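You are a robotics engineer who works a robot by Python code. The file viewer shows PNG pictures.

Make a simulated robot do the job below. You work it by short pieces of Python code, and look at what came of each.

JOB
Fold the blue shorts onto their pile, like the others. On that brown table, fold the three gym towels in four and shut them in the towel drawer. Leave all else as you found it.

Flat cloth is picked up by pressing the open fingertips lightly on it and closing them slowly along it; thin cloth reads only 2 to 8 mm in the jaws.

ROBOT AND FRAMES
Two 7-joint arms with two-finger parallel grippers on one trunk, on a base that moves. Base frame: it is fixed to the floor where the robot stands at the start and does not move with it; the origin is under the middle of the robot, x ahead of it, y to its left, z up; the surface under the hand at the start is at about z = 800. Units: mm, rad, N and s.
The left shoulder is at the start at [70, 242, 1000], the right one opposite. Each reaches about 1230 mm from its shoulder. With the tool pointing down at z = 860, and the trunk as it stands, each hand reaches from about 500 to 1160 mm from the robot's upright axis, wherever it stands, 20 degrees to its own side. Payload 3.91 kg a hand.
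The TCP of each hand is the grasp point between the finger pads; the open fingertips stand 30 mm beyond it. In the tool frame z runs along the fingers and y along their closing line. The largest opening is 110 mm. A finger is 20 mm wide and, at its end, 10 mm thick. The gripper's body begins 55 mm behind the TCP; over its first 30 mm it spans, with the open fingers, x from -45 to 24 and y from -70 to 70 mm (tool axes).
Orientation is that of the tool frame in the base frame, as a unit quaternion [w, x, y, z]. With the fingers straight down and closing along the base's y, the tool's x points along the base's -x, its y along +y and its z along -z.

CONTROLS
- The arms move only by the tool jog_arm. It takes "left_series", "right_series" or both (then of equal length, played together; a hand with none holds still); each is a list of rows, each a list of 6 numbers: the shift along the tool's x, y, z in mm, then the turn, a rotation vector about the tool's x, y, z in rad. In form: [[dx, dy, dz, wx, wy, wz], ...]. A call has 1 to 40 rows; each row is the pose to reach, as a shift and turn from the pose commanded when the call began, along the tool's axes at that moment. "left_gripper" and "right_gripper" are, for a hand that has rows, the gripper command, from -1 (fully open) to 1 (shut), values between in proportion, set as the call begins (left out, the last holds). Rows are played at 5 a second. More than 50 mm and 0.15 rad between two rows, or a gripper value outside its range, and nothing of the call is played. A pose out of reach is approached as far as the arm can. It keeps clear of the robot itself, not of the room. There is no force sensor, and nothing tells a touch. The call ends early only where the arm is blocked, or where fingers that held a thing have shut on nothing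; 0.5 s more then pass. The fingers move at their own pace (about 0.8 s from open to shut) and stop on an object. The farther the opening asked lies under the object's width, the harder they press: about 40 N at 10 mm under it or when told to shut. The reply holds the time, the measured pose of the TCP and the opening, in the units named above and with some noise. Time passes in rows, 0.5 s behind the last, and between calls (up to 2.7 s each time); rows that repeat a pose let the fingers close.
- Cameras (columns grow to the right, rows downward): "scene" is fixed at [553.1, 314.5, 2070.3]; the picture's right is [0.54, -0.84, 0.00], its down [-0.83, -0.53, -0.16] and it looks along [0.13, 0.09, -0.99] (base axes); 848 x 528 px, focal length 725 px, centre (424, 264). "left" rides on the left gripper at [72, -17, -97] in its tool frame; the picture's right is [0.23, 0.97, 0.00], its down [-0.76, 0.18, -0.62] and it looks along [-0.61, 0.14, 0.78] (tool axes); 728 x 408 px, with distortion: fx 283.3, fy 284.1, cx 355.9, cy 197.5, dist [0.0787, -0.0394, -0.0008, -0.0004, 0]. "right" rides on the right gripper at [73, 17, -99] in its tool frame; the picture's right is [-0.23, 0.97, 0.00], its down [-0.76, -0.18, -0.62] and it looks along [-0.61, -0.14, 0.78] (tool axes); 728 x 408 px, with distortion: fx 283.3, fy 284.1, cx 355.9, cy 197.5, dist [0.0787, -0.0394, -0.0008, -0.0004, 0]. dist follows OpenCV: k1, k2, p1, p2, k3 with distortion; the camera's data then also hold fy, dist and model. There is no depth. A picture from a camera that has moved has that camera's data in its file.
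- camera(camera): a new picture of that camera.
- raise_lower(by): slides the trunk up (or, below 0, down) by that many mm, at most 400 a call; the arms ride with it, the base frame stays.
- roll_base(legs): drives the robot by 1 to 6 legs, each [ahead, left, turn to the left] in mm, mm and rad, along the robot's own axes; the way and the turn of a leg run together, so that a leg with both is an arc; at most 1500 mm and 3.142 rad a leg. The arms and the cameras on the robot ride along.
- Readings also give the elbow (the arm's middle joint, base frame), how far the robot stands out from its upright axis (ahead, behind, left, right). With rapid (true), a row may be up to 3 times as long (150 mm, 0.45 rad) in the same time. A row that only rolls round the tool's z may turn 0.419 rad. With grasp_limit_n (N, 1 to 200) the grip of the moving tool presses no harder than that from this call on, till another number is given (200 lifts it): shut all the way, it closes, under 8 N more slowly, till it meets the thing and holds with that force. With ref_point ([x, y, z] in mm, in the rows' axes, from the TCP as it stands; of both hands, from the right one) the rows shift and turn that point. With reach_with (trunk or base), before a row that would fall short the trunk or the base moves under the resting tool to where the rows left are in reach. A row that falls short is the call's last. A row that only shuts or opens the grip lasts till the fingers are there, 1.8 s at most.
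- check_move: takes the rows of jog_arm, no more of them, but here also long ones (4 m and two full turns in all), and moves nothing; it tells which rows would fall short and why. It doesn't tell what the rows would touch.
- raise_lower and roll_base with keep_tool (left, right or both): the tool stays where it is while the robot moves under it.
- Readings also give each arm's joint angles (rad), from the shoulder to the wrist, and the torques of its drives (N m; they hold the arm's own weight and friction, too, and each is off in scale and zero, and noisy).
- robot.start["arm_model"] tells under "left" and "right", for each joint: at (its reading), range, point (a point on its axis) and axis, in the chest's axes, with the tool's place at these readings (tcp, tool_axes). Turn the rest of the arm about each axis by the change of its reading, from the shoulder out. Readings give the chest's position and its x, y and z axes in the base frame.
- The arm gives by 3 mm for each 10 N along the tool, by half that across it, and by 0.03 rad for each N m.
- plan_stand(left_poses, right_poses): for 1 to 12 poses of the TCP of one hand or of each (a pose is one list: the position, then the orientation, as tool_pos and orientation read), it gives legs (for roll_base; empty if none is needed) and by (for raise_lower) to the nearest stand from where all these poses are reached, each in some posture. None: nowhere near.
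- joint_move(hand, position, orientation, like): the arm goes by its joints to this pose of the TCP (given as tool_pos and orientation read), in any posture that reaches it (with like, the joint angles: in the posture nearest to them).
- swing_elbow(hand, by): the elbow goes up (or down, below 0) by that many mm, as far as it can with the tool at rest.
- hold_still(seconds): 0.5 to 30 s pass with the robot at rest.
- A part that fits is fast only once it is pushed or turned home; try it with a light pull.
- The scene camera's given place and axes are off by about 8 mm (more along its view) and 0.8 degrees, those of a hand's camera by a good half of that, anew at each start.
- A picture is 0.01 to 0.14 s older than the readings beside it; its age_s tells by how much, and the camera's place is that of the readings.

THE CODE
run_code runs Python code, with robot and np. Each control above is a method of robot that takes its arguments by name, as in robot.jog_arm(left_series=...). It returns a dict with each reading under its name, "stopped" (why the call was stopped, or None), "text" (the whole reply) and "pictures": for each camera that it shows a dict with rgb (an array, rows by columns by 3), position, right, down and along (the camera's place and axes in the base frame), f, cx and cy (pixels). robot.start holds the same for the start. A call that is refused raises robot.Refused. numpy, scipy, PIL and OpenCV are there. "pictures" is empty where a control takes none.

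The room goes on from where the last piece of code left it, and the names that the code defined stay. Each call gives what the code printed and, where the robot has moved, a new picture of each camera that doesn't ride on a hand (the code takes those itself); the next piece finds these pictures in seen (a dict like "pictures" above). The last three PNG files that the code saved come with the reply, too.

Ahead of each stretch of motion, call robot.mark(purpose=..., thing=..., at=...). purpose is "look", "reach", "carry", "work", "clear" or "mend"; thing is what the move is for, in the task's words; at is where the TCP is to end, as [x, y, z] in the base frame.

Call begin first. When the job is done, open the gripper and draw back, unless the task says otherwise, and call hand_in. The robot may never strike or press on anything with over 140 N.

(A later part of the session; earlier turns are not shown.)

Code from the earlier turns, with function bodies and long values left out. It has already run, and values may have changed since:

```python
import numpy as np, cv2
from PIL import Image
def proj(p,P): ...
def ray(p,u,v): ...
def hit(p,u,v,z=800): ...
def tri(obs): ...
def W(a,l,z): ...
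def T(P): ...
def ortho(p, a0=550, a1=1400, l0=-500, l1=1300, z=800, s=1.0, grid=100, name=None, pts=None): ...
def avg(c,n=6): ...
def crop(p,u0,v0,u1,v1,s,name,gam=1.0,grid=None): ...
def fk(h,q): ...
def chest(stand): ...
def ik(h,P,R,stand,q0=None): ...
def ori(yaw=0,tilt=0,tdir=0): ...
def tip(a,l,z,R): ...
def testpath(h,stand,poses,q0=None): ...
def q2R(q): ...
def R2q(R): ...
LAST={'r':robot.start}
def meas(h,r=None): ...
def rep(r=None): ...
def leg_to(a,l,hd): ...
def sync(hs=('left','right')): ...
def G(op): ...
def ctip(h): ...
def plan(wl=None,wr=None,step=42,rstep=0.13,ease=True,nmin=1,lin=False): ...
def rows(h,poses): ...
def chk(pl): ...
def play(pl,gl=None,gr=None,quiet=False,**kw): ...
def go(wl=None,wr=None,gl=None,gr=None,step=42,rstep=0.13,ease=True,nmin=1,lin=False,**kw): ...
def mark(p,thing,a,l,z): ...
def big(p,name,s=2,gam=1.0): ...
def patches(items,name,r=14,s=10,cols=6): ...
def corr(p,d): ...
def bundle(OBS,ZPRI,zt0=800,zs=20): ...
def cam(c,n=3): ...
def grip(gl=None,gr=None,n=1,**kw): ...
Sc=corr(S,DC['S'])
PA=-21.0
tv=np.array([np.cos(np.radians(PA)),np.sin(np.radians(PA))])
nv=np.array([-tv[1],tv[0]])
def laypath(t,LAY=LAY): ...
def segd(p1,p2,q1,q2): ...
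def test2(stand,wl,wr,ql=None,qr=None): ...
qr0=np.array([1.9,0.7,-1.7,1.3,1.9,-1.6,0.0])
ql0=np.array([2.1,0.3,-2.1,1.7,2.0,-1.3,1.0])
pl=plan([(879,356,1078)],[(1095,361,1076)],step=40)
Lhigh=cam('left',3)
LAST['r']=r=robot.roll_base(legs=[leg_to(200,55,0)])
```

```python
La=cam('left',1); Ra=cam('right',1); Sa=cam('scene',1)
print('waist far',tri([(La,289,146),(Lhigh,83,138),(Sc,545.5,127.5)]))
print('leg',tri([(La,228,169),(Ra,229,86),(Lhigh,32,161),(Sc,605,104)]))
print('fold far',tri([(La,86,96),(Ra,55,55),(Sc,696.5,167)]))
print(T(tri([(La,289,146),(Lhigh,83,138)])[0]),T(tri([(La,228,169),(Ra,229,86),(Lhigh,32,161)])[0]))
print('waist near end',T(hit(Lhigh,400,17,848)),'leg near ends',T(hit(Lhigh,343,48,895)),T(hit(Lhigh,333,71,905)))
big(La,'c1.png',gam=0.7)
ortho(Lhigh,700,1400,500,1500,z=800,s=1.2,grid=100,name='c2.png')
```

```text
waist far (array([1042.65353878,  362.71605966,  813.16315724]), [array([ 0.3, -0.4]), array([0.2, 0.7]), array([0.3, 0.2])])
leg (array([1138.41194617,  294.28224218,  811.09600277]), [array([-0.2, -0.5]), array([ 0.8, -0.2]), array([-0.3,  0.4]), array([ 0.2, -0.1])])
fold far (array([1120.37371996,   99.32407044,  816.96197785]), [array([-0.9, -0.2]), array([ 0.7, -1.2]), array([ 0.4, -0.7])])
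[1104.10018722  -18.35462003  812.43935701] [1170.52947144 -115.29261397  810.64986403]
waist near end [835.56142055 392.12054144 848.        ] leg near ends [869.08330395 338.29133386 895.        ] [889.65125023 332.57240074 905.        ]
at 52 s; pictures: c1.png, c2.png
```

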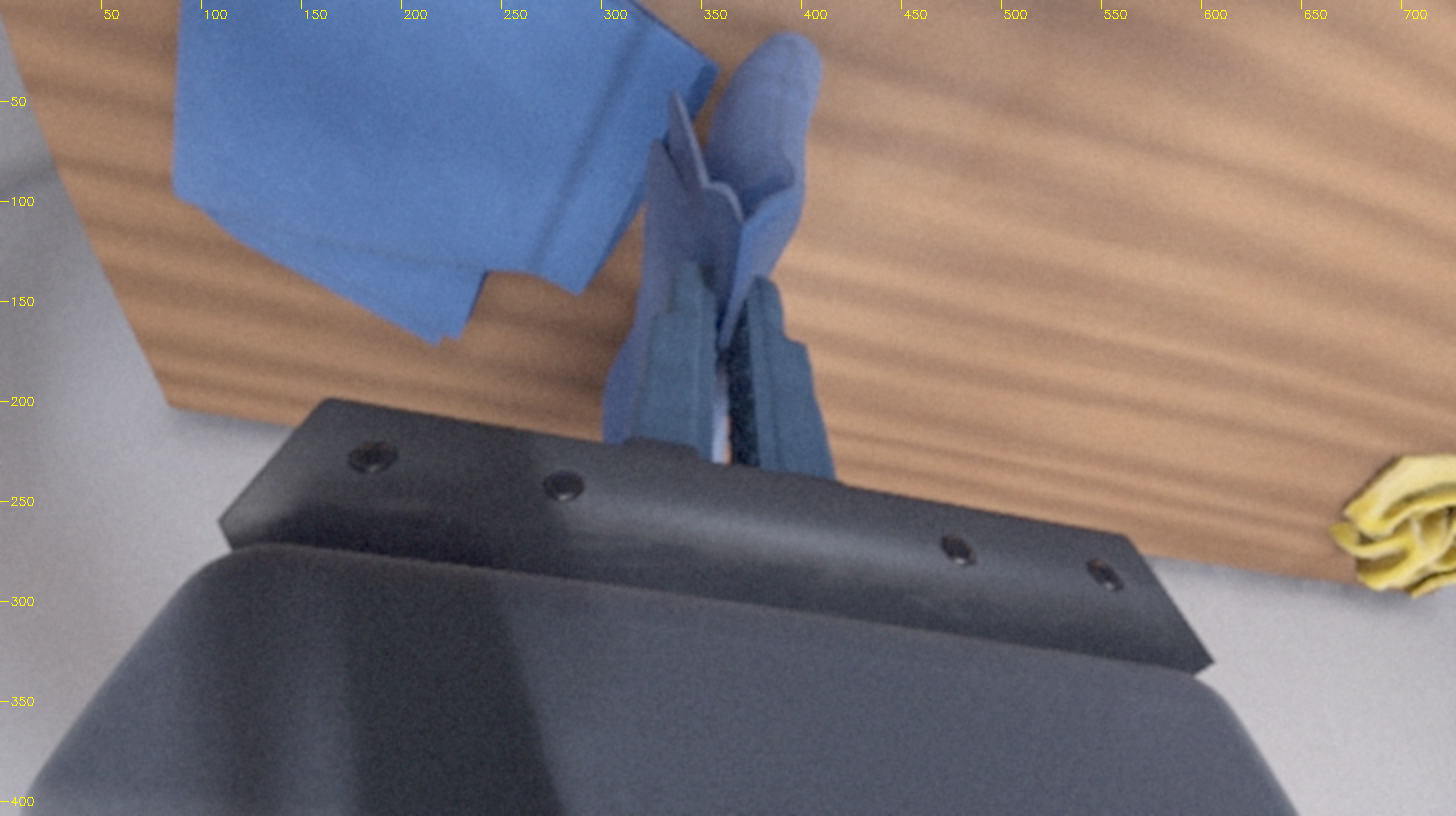

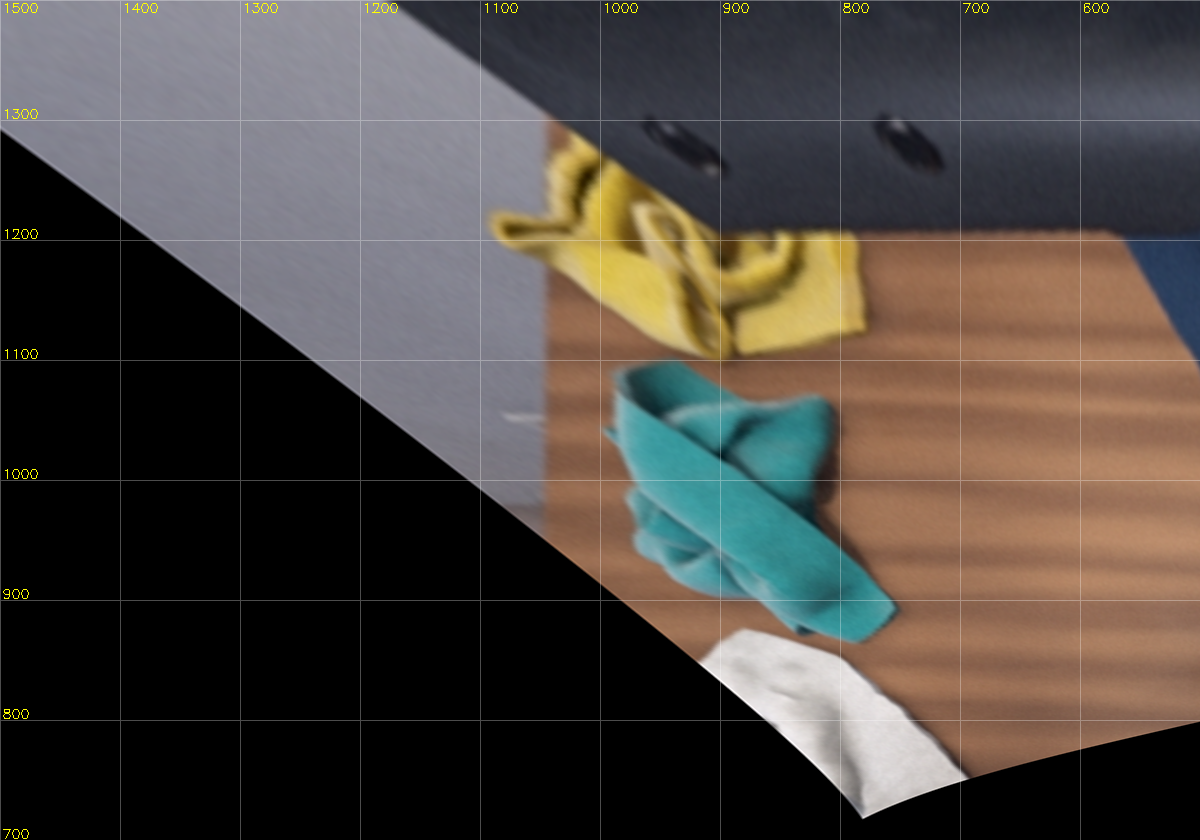

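```python
F0=np.array([842,-195.])
LAY=[(256,305,0),(212,255,5),(150,172,18),(92,100,32),(52,54,44),(30,28,50)]
wl=[(a,l,z-7,R) for a,l,z,R in laypath(31,LAY)]; wr=[(a,l,z-8,R) for a,l,z,R in laypath(246,LAY)]
mark('carry','blue shorts',*wl[-1][:3])
pl=plan(wl,wr,step=30); print(len(pl['left']),[round(np.linalg.norm(a[0]-b[0])) for a,b in zip(pl['left'],pl['right'])]); r=chk(pl)
if 'every row' in r['text']:
    play(pl)
    S2=cam('scene'); ortho(S2,750,1250,-400,200,z=820,s=2,grid=50,name='c3.png')
    big(cam('left',2),'c1.png',gam=0.7); big(cam('right',2),'c2.png',gam=0.7)
```

```text
17 [213, 211, 214, 218, 216, 215, 215, 215, 215, 215, 215, 215, 215, 215, 215, 215, 215]
every row is in reach
t=56.0 stopped=None
 left: tip [ 881.4 -180.   844.6] open 6.2 q [ 2.1  -0.33 -2.13  1.43  1.86 -1.8   1.12] elb [ 712.   96. 1235.] err [ 0.4 -0.  -0.4]
 right: tip [1081.6 -256.7  842.3] open 7.3 q [ 1.72  1.05 -1.79  1.61  2.31 -0.84  0.61] elb [ 567. -635. 1038.] err [-0.1  0.4 -1.7]
 base [198.  59.] hd -0.0 chestz 999.8
at 56 s; pictures: scene, c3.png, c1.png, c2.png
```

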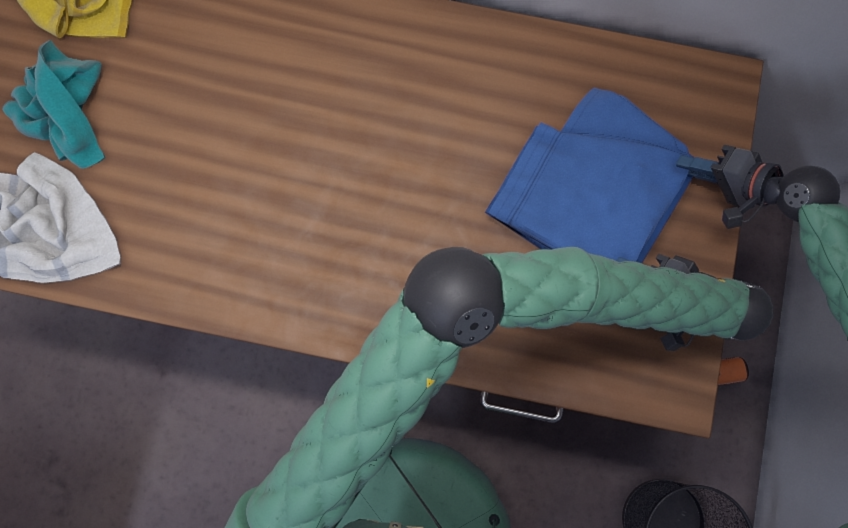

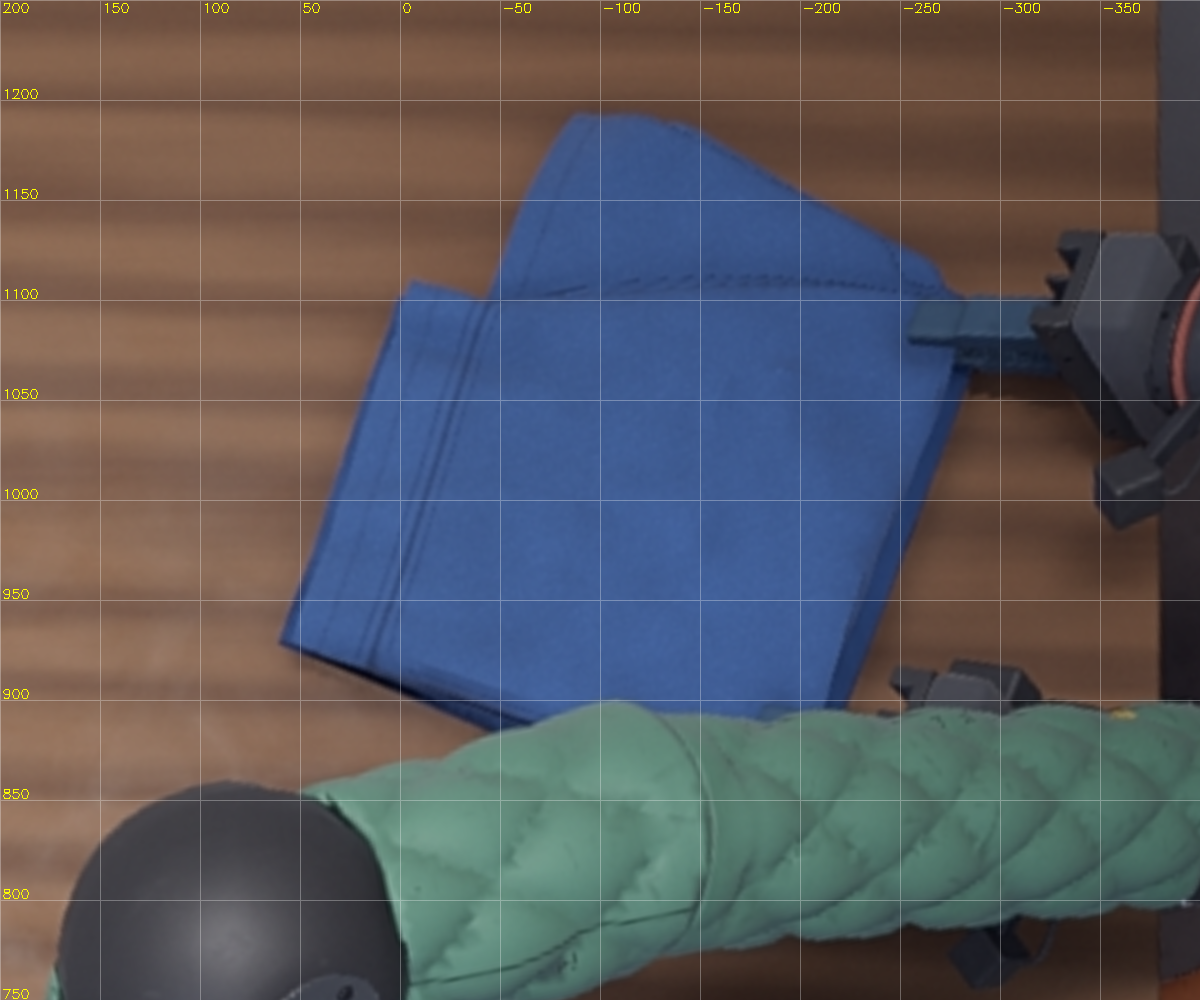

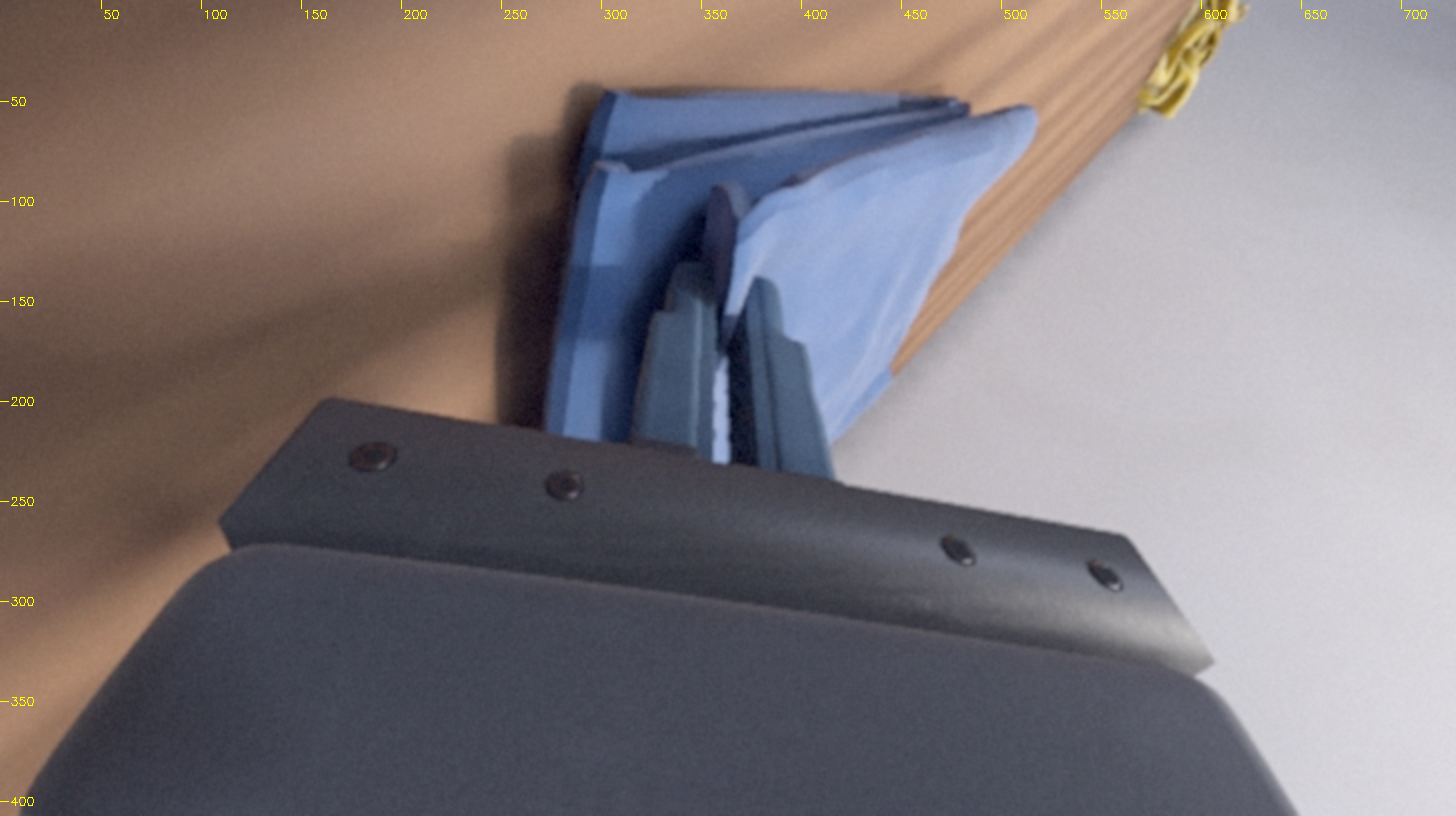

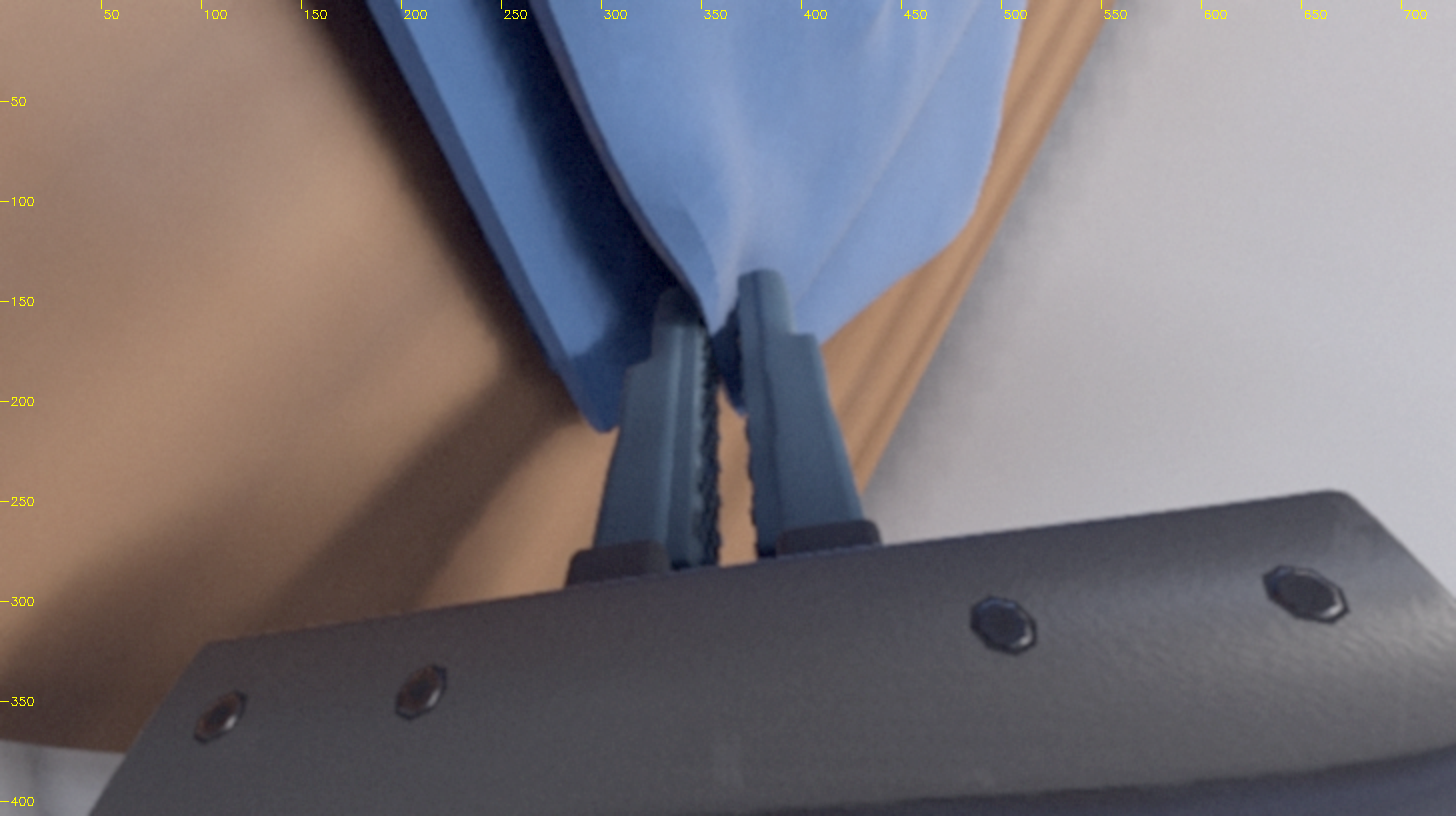

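```python
def lp(t,h,n,tl=50): return (*(F0+t*tv+n*nv),815+h,ori(PA,tl,90+PA))
mark('carry','blue shorts',*lp(27,22,21)[:3])
go([lp(27,23,21,52)],[lp(242,24,21,52)],ease=False,quiet=True)
mark('clear','blue shorts',*lp(27,110,-60)[:3])
grip(26,26,quiet=True)
go([lp(27,30,-5,52),lp(27,55,-35,45),lp(20,130,-30,15)],[lp(242,31,-5,52),lp(242,56,-35,45),lp(235,130,-40,15)],step=35)
S2=cam('scene'); ortho(S2,750,1250,-400,200,z=820,s=2,grid=50,name='c3.png')
big(cam('left',2),'c1.png',gam=0.7); big(cam('right',2),'c2.png',gam=0.7)
```

```text
t=61.1 stopped=None
 left: tip [ 850.4 -228.6  944.2] open 26.3 q [ 2.04 -0.09 -1.77  1.5   1.94 -1.62  1.14] elb [ 749.  215. 1237.] err [ 0.4  1.5 -0.9]
 right: tip [1046.8 -315.8  943.9] open 26.3 q [ 2.05  0.95 -1.95  1.58  1.99 -1.38  0.93] elb [ 577. -605. 1147.] err [-0.2  0.7 -1.1]
 base [198.  59.] hd -0.0 chestz 1000.5
at 61 s; pictures: scene, c3.png, c1.png, c2.png
```

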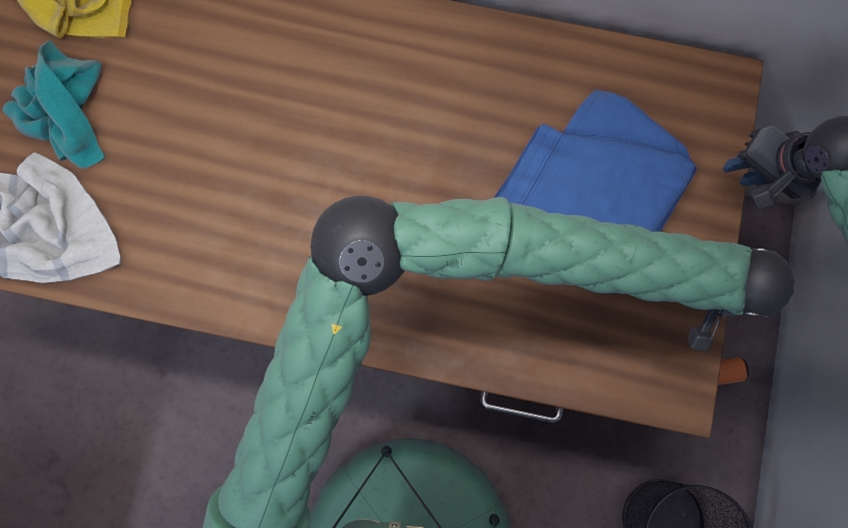

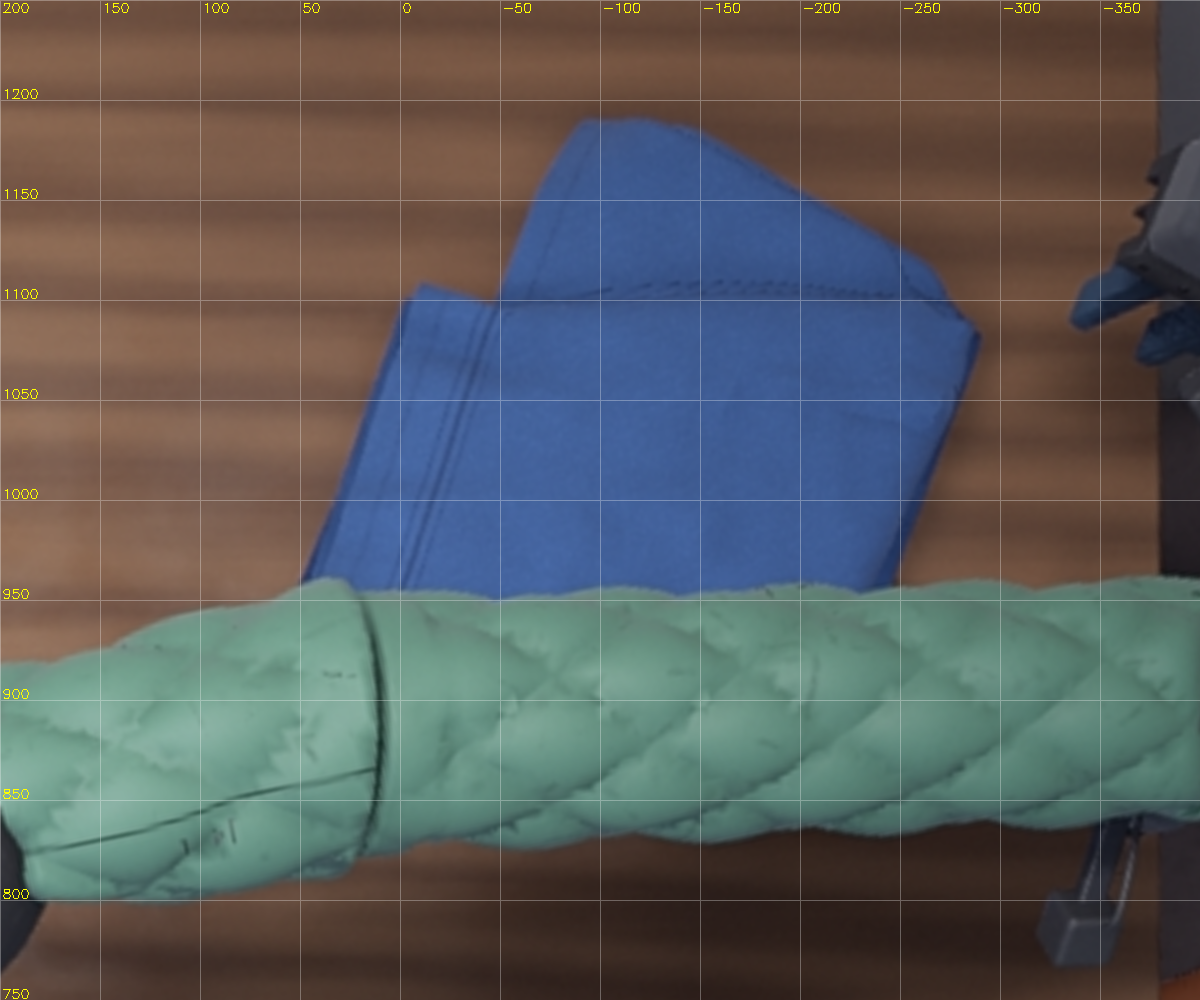

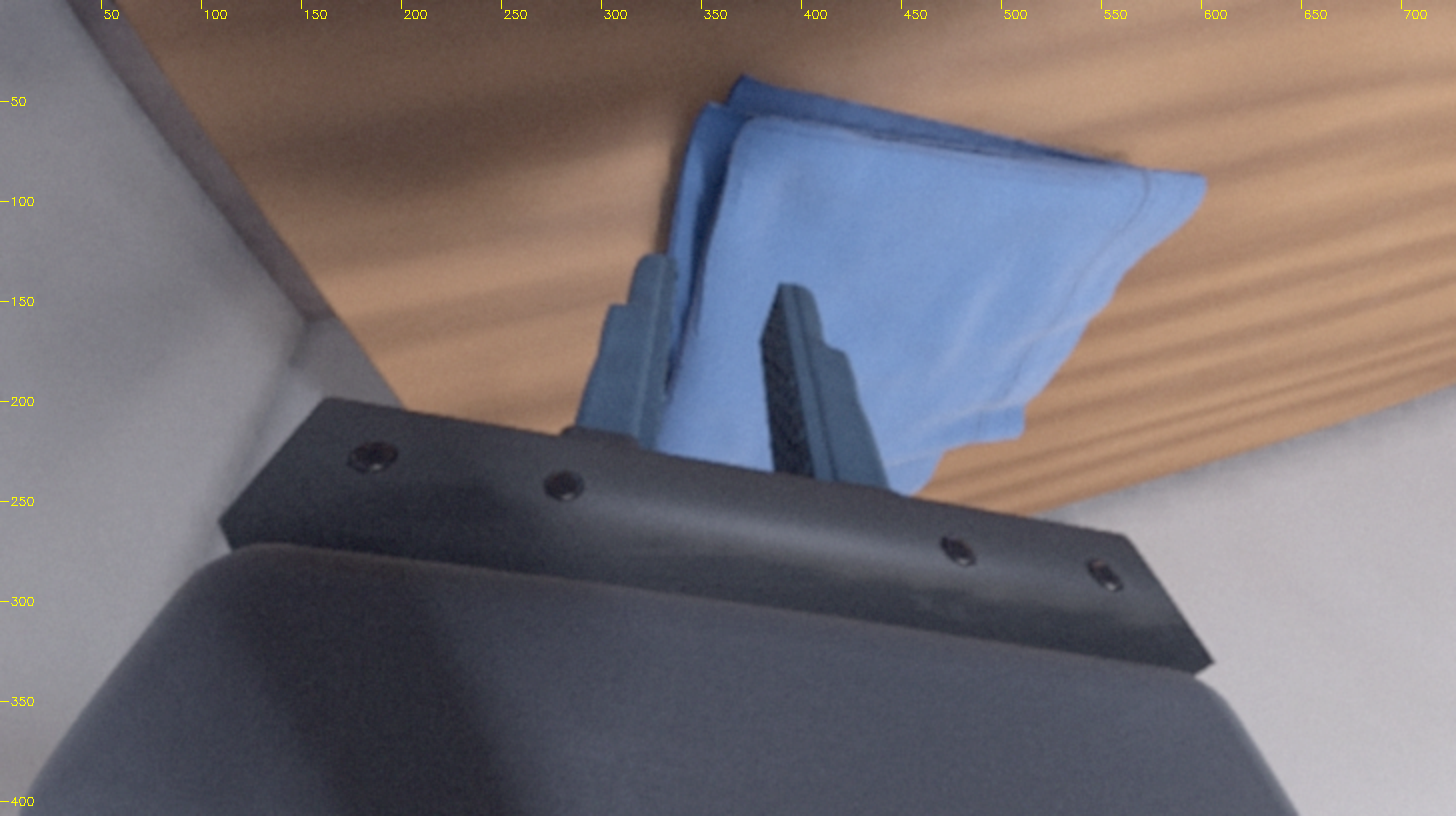

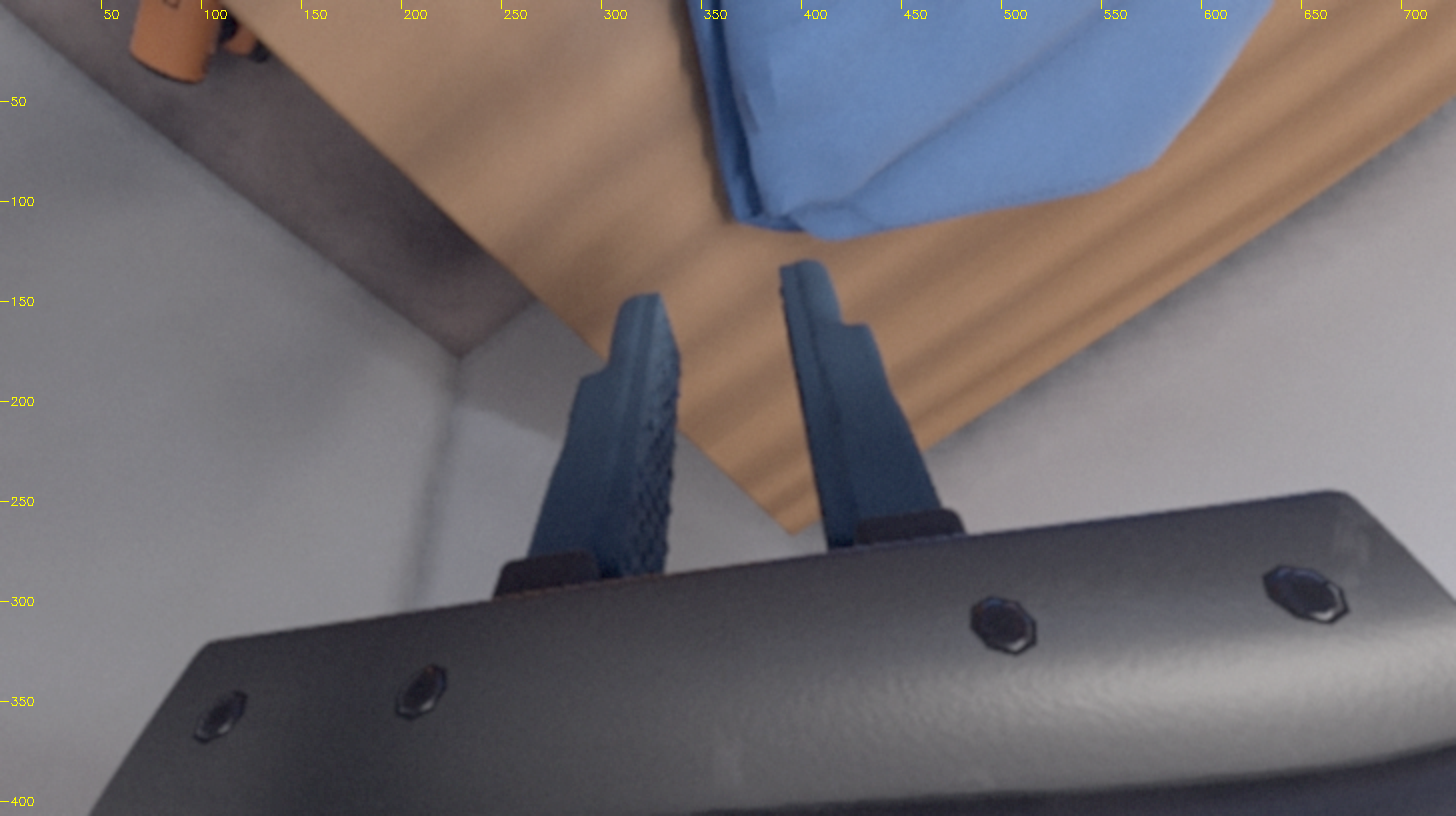

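```python
mark('reach','gym towels',690,830,980)
LAST['r']=r=robot.roll_base(legs=[leg_to(190,470,0)]); sync(); rep()
pl=plan([(780,520,985,ori(-8)),(700,835,985,ori(0))],[(930,250,970,ori(-8)),(800,400,970,ori(0))],step=45); r=chk(pl)
if 'every row' in r['text']:
    play(pl,gl=45,gr=45)
    Lw=cam('left',5); big(Lw,'c1.png'); ortho(Lw,600,1100,620,1100,z=810,s=2.5,grid=50,name='c2.png')
```

```text
t=64.0 stopped=None
 left: tip [844.6 192.5 944.7] open 26.3 q [ 2.04 -0.09 -1.76  1.5   1.94 -1.62  1.14] elb [ 738.  633. 1238.] err [0. 0. 0.]
 right: tip [1041.9  107.7  944.4] open 26.3 q [ 2.05  0.95 -1.95  1.58  1.99 -1.38  0.93] elb [ 576. -189. 1147.] err [0. 0. 0.]
 base [190. 471.] hd 0.6 chestz 1000.5
every row is in reach
t=68.4 stopped=None
 left: tip [700.6 835.2 984.8] open 45.2 q [ 2.19  1.3  -1.76  2.3   1.96 -1.76  1.  ] elb [ 403. 1227. 1100.] err [ 0.6  0.1 -0.2]
 right: tip [799.5 400.6 969.8] open 45.2 q [ 2.18  0.67 -1.87  2.09  2.02 -1.42  1.32] elb [ 636.  -75. 1248.] err [-0.6  0.6 -0.2]
 base [190. 471.] hd 0.6 chestz 999.8
at 68 s; pictures: scene, c1.png, c2.png
```

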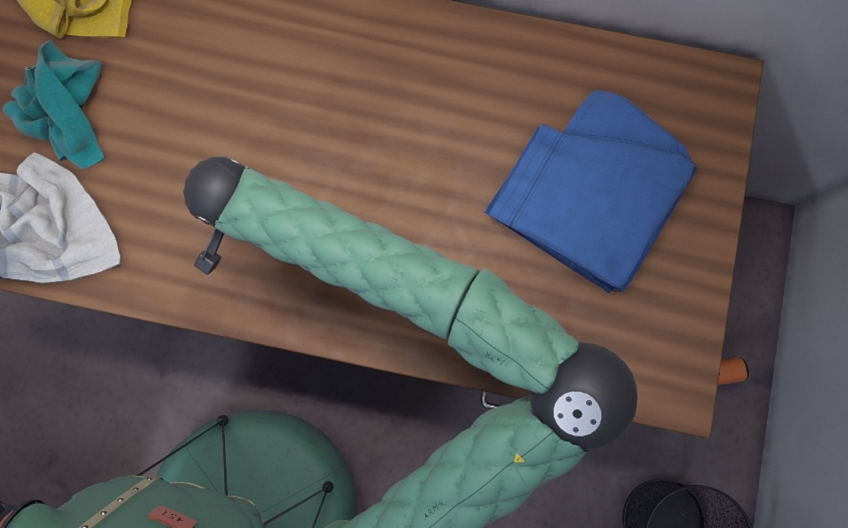

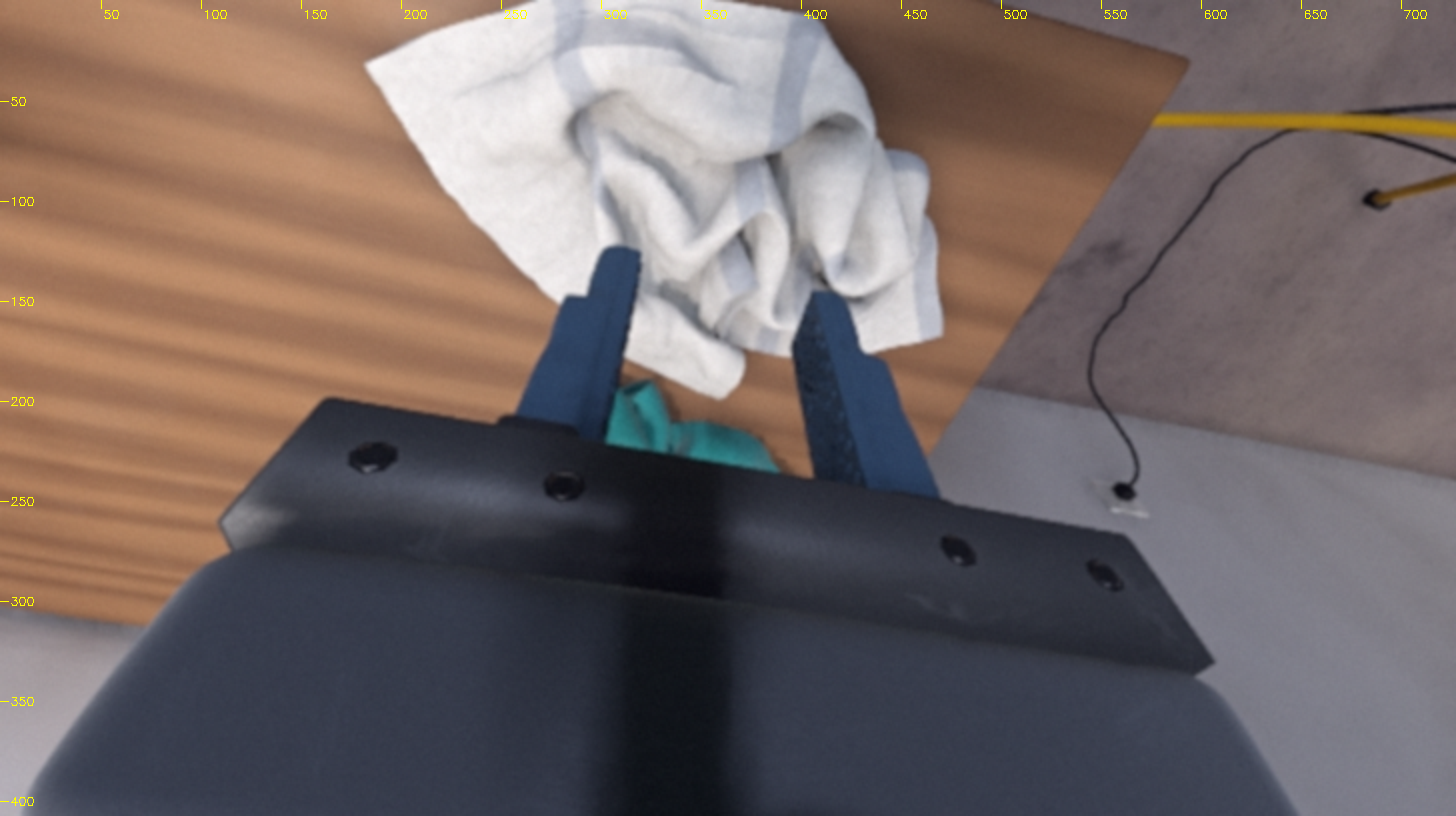

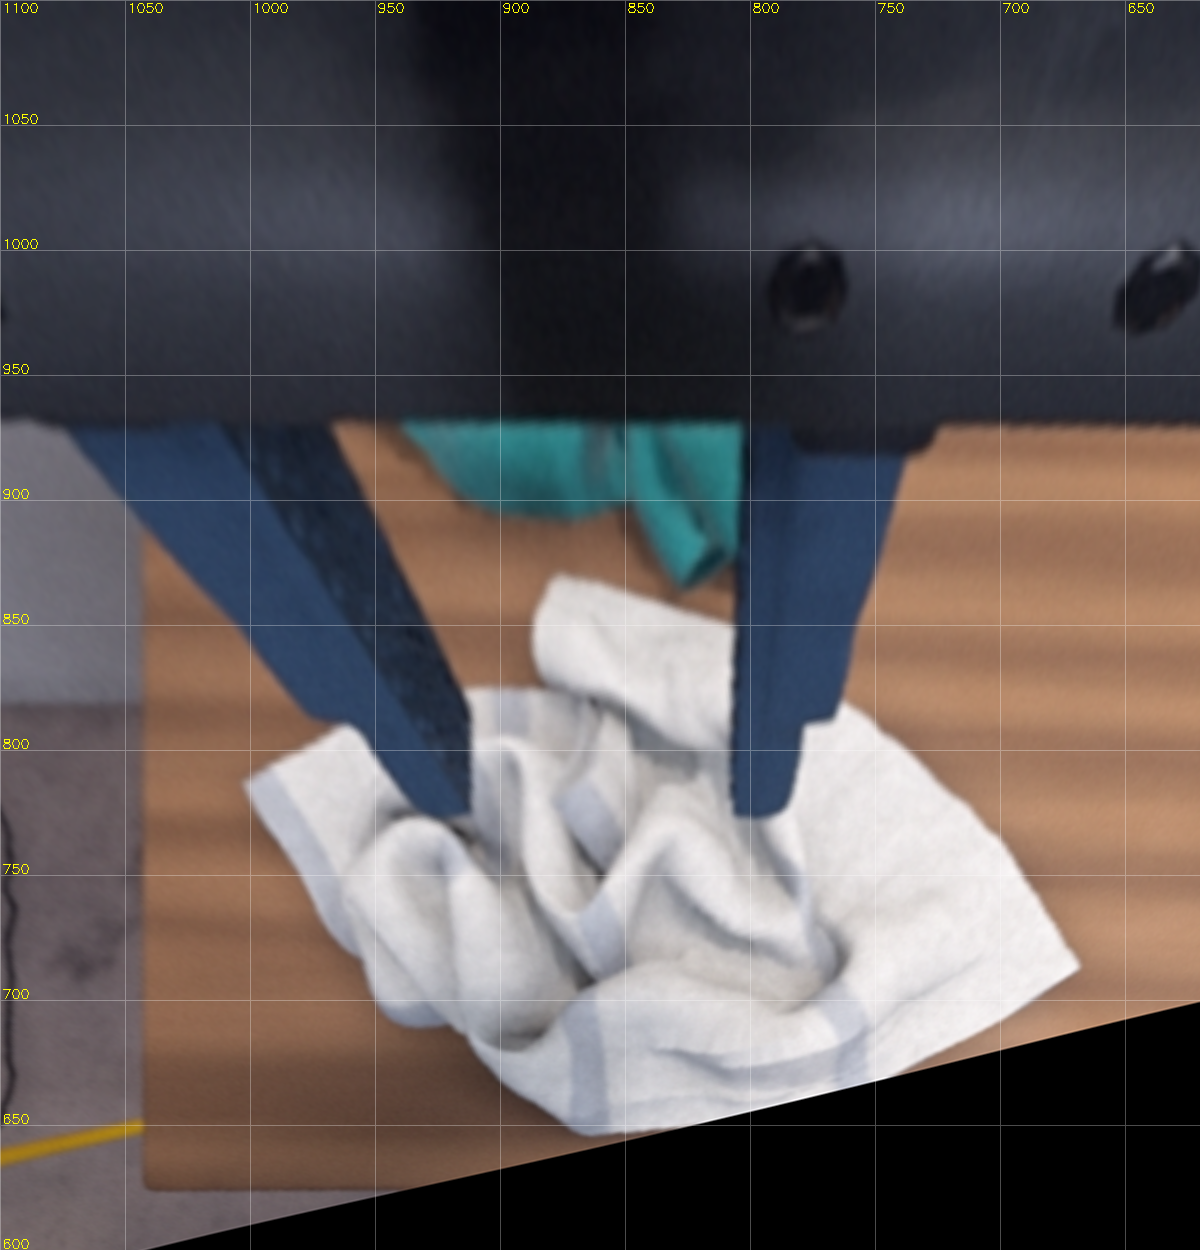

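```python
def enh(p,u0,v0,u1,v1,s,name,flip=False,grid=20,clip=3.0,sharp=1.0):
    im=cv2.resize(p['rgb'][v0:v1,u0:u1],None,fx=s,fy=s,interpolation=cv2.INTER_CUBIC)
    lab=cv2.cvtColor(im,cv2.COLOR_RGB2LAB); Lh=lab[...,0].astype(np.float32)
    Lh=Lh+sharp*(Lh-cv2.GaussianBlur(Lh,(0,0),1.5*s)); lab[...,0]=cv2.createCLAHE(clip,(4,4)).apply(np.clip(Lh,0,255).astype(np.uint8))
    im=cv2.cvtColor(lab,cv2.COLOR_LAB2RGB)
    if flip: im=np.ascontiguousarray(im[::-1,::-1])
    H,Wd=im.shape[:2]
    for u in range((u0//grid+1)*grid,u1,grid):
        x=int((u-u0+.5)*s); x=Wd-x if flip else x; cv2.line(im,(x,0),(x,8),(255,0,0),1); cv2.putText(im,str(u),(x+2,18),0,0.4,(255,0,0),1)
    for v in range((v0//grid+1)*grid,v1,grid):
        y=int((v-v0+.5)*s); y=H-y if flip else y; cv2.line(im,(0,y),(8,y),(255,0,0),1); cv2.putText(im,str(v),(10,y+4),0,0.4,(255,0,0),1)
    Image.fromarray(im).save(name)
enh(Lw,170,0,490,240,5,'c1.png',flip=True,clip=2)
Sw=cam('scene',6); enh(Sw,0,0,140,290,5,'c2.png',clip=2)
print('foot2',T(hit(Lw,688,99,0)).round(0))
for z in (0,200,400): print(z,T(hit(Lw,577,60,z)).round(0),T(hit(Lw,727,65,z)).round(0),T(hit(Lw,727,90,z)).round(0))
Rw=cam('right',3); big(Rw,'c3.png')
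```

```text
foot2 [ 733. 2153.    0.]
0 [ 712. 1639.    0.] [ 584. 2199.    0.] [ 659. 2284.    0.]
200 [ 697. 1492.  200.] [ 592. 1952.  200.] [ 654. 2022.  200.]
400 [ 682. 1345.  400.] [ 600. 1705.  400.] [ 648. 1760.  400.]
at 68 s; pictures: c1.png, c2.png, c3.png
```

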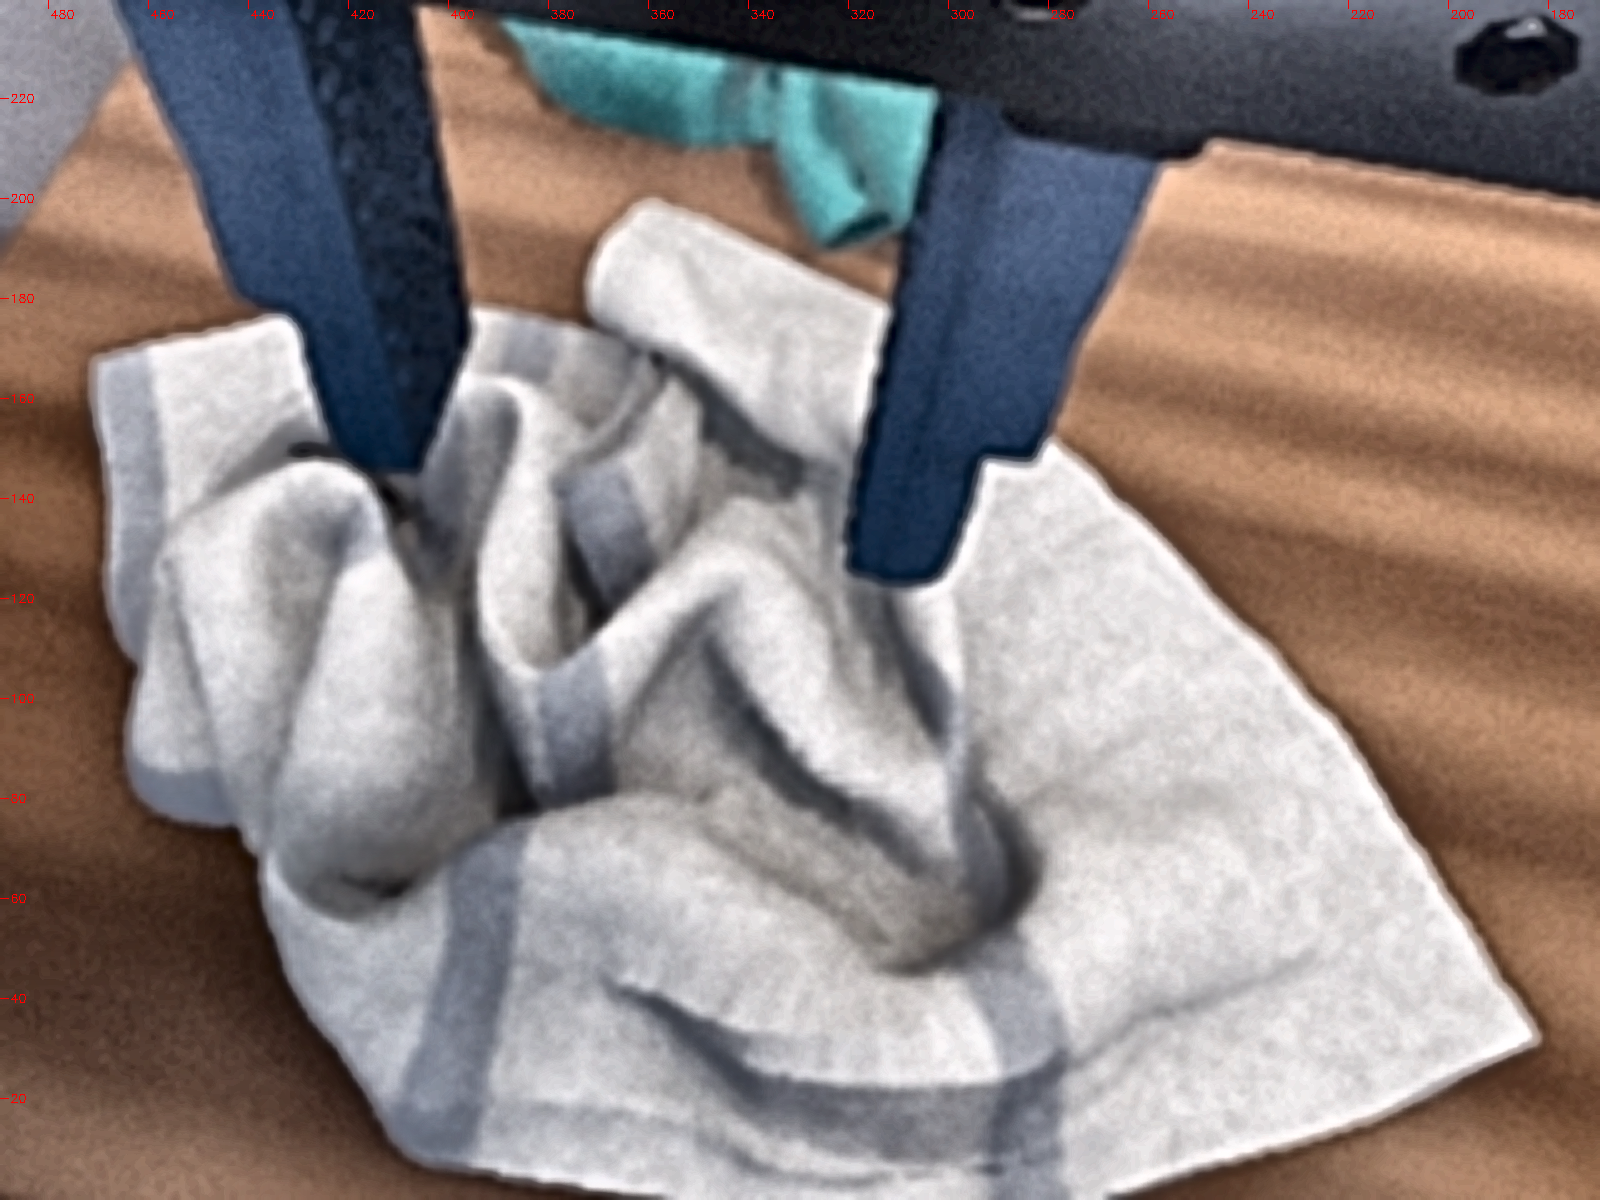

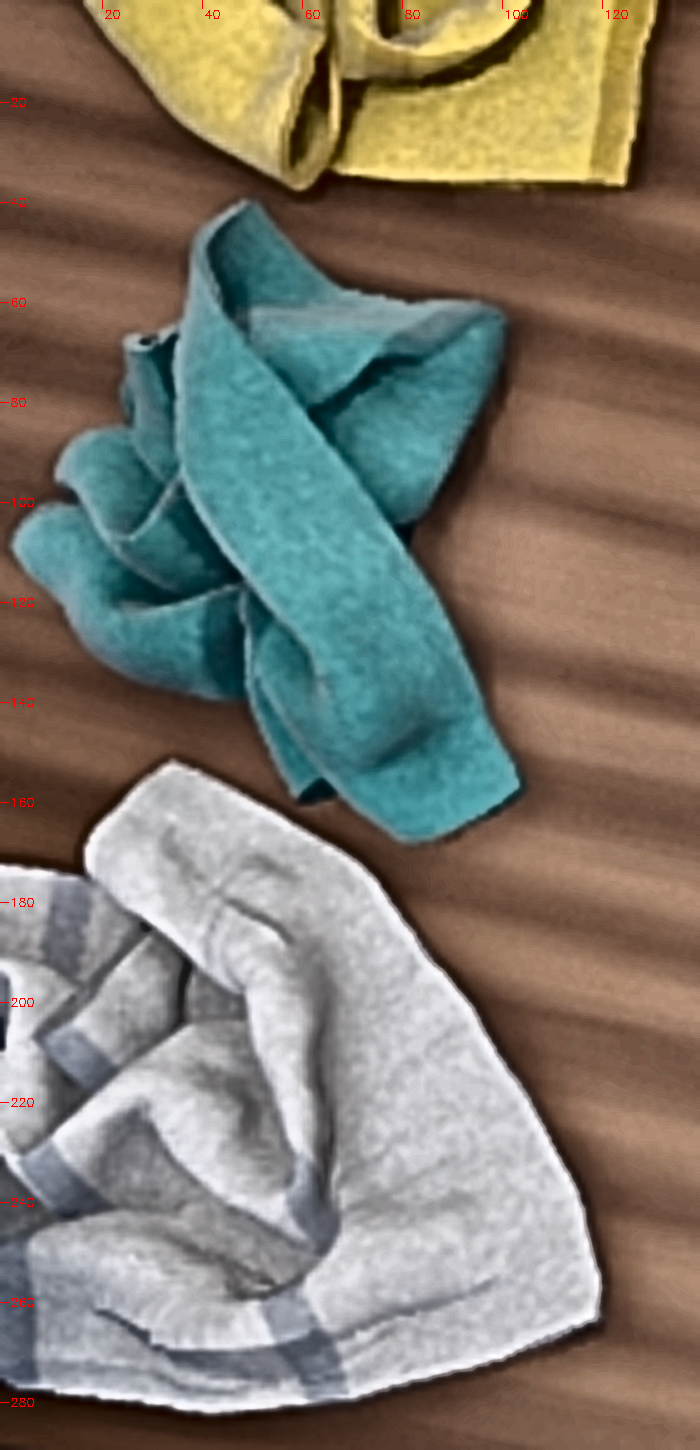

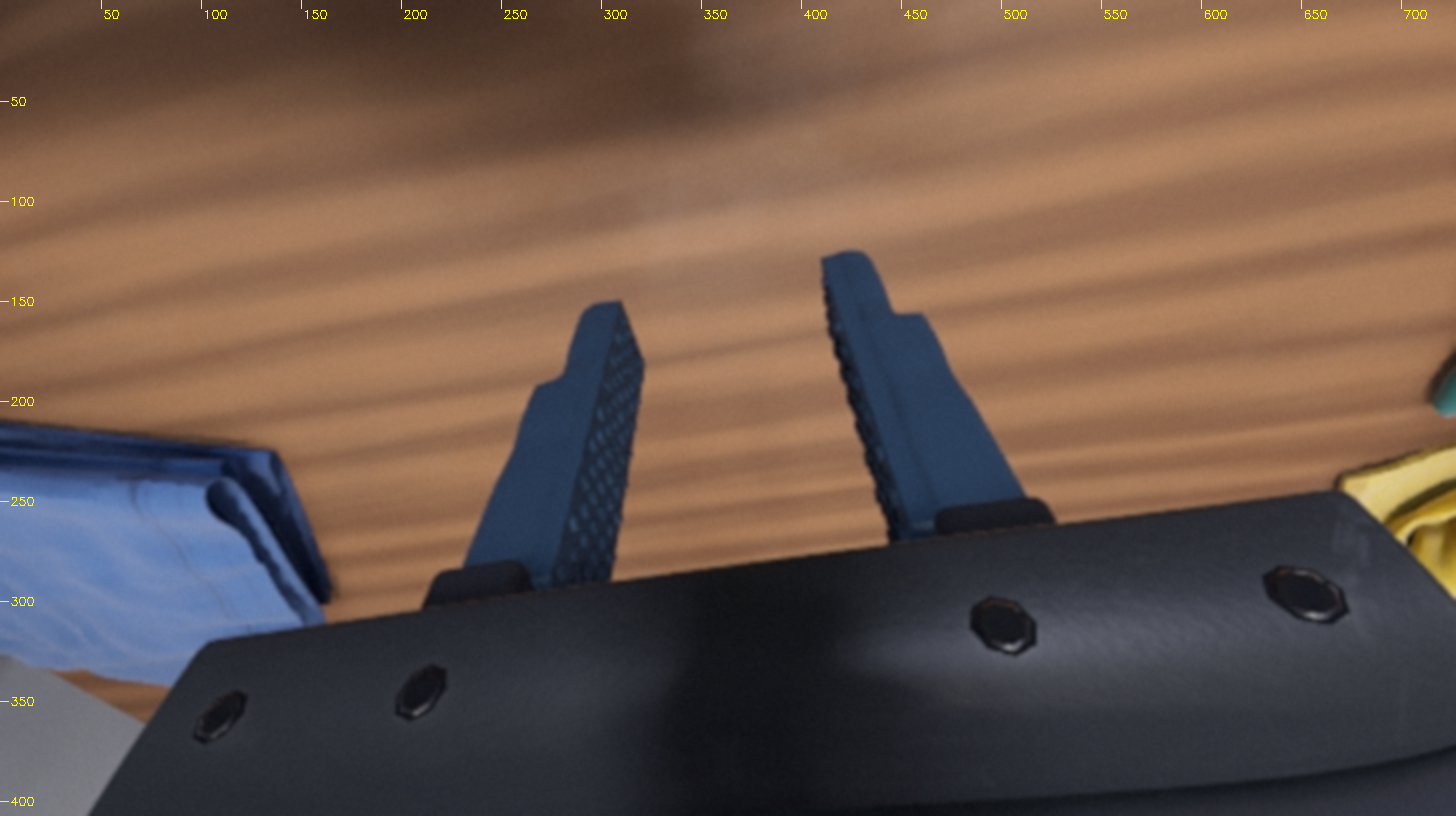

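```python
mark('reach','white gym towel',845,875,890)
pl=plan([(845,875,890,ori(-105))],[(711,690,890,ori(33))],step=45,rstep=0.14); r=chk(pl)
if 'every row' in r['text']:
    play(pl,gl=42,gr=42)
    Lw2=cam('left',6); Rw2=cam('right',6); enh(Lw2,100,0,620,260,3,'c1.png',flip=True,clip=1.5,sharp=0.6); enh(Rw2,100,0,728,300,2.5,'c2.png',flip=True,clip=1.5,sharp=0.6)
```

```text
every row is in reach
t=72.0 stopped=None
 left: tip [845.5 874.  889.9] open 42.4 q [ 1.96  1.2  -1.79  2.04  1.75 -1.63 -1.02] elb [ 469. 1207. 1080.] err [ 0.5 -1.  -0.1]
 right: tip [710.7 690.  889.8] open 42.1 q [ 2.04  0.13 -1.76  1.96  1.96 -1.29  1.16] elb [ 749.  202. 1238.] err [-0.3 -0.  -0.2]
 base [190. 471.] hd 0.6 chestz 1000.3
at 72 s; pictures: scene, c1.png, c2.png
```

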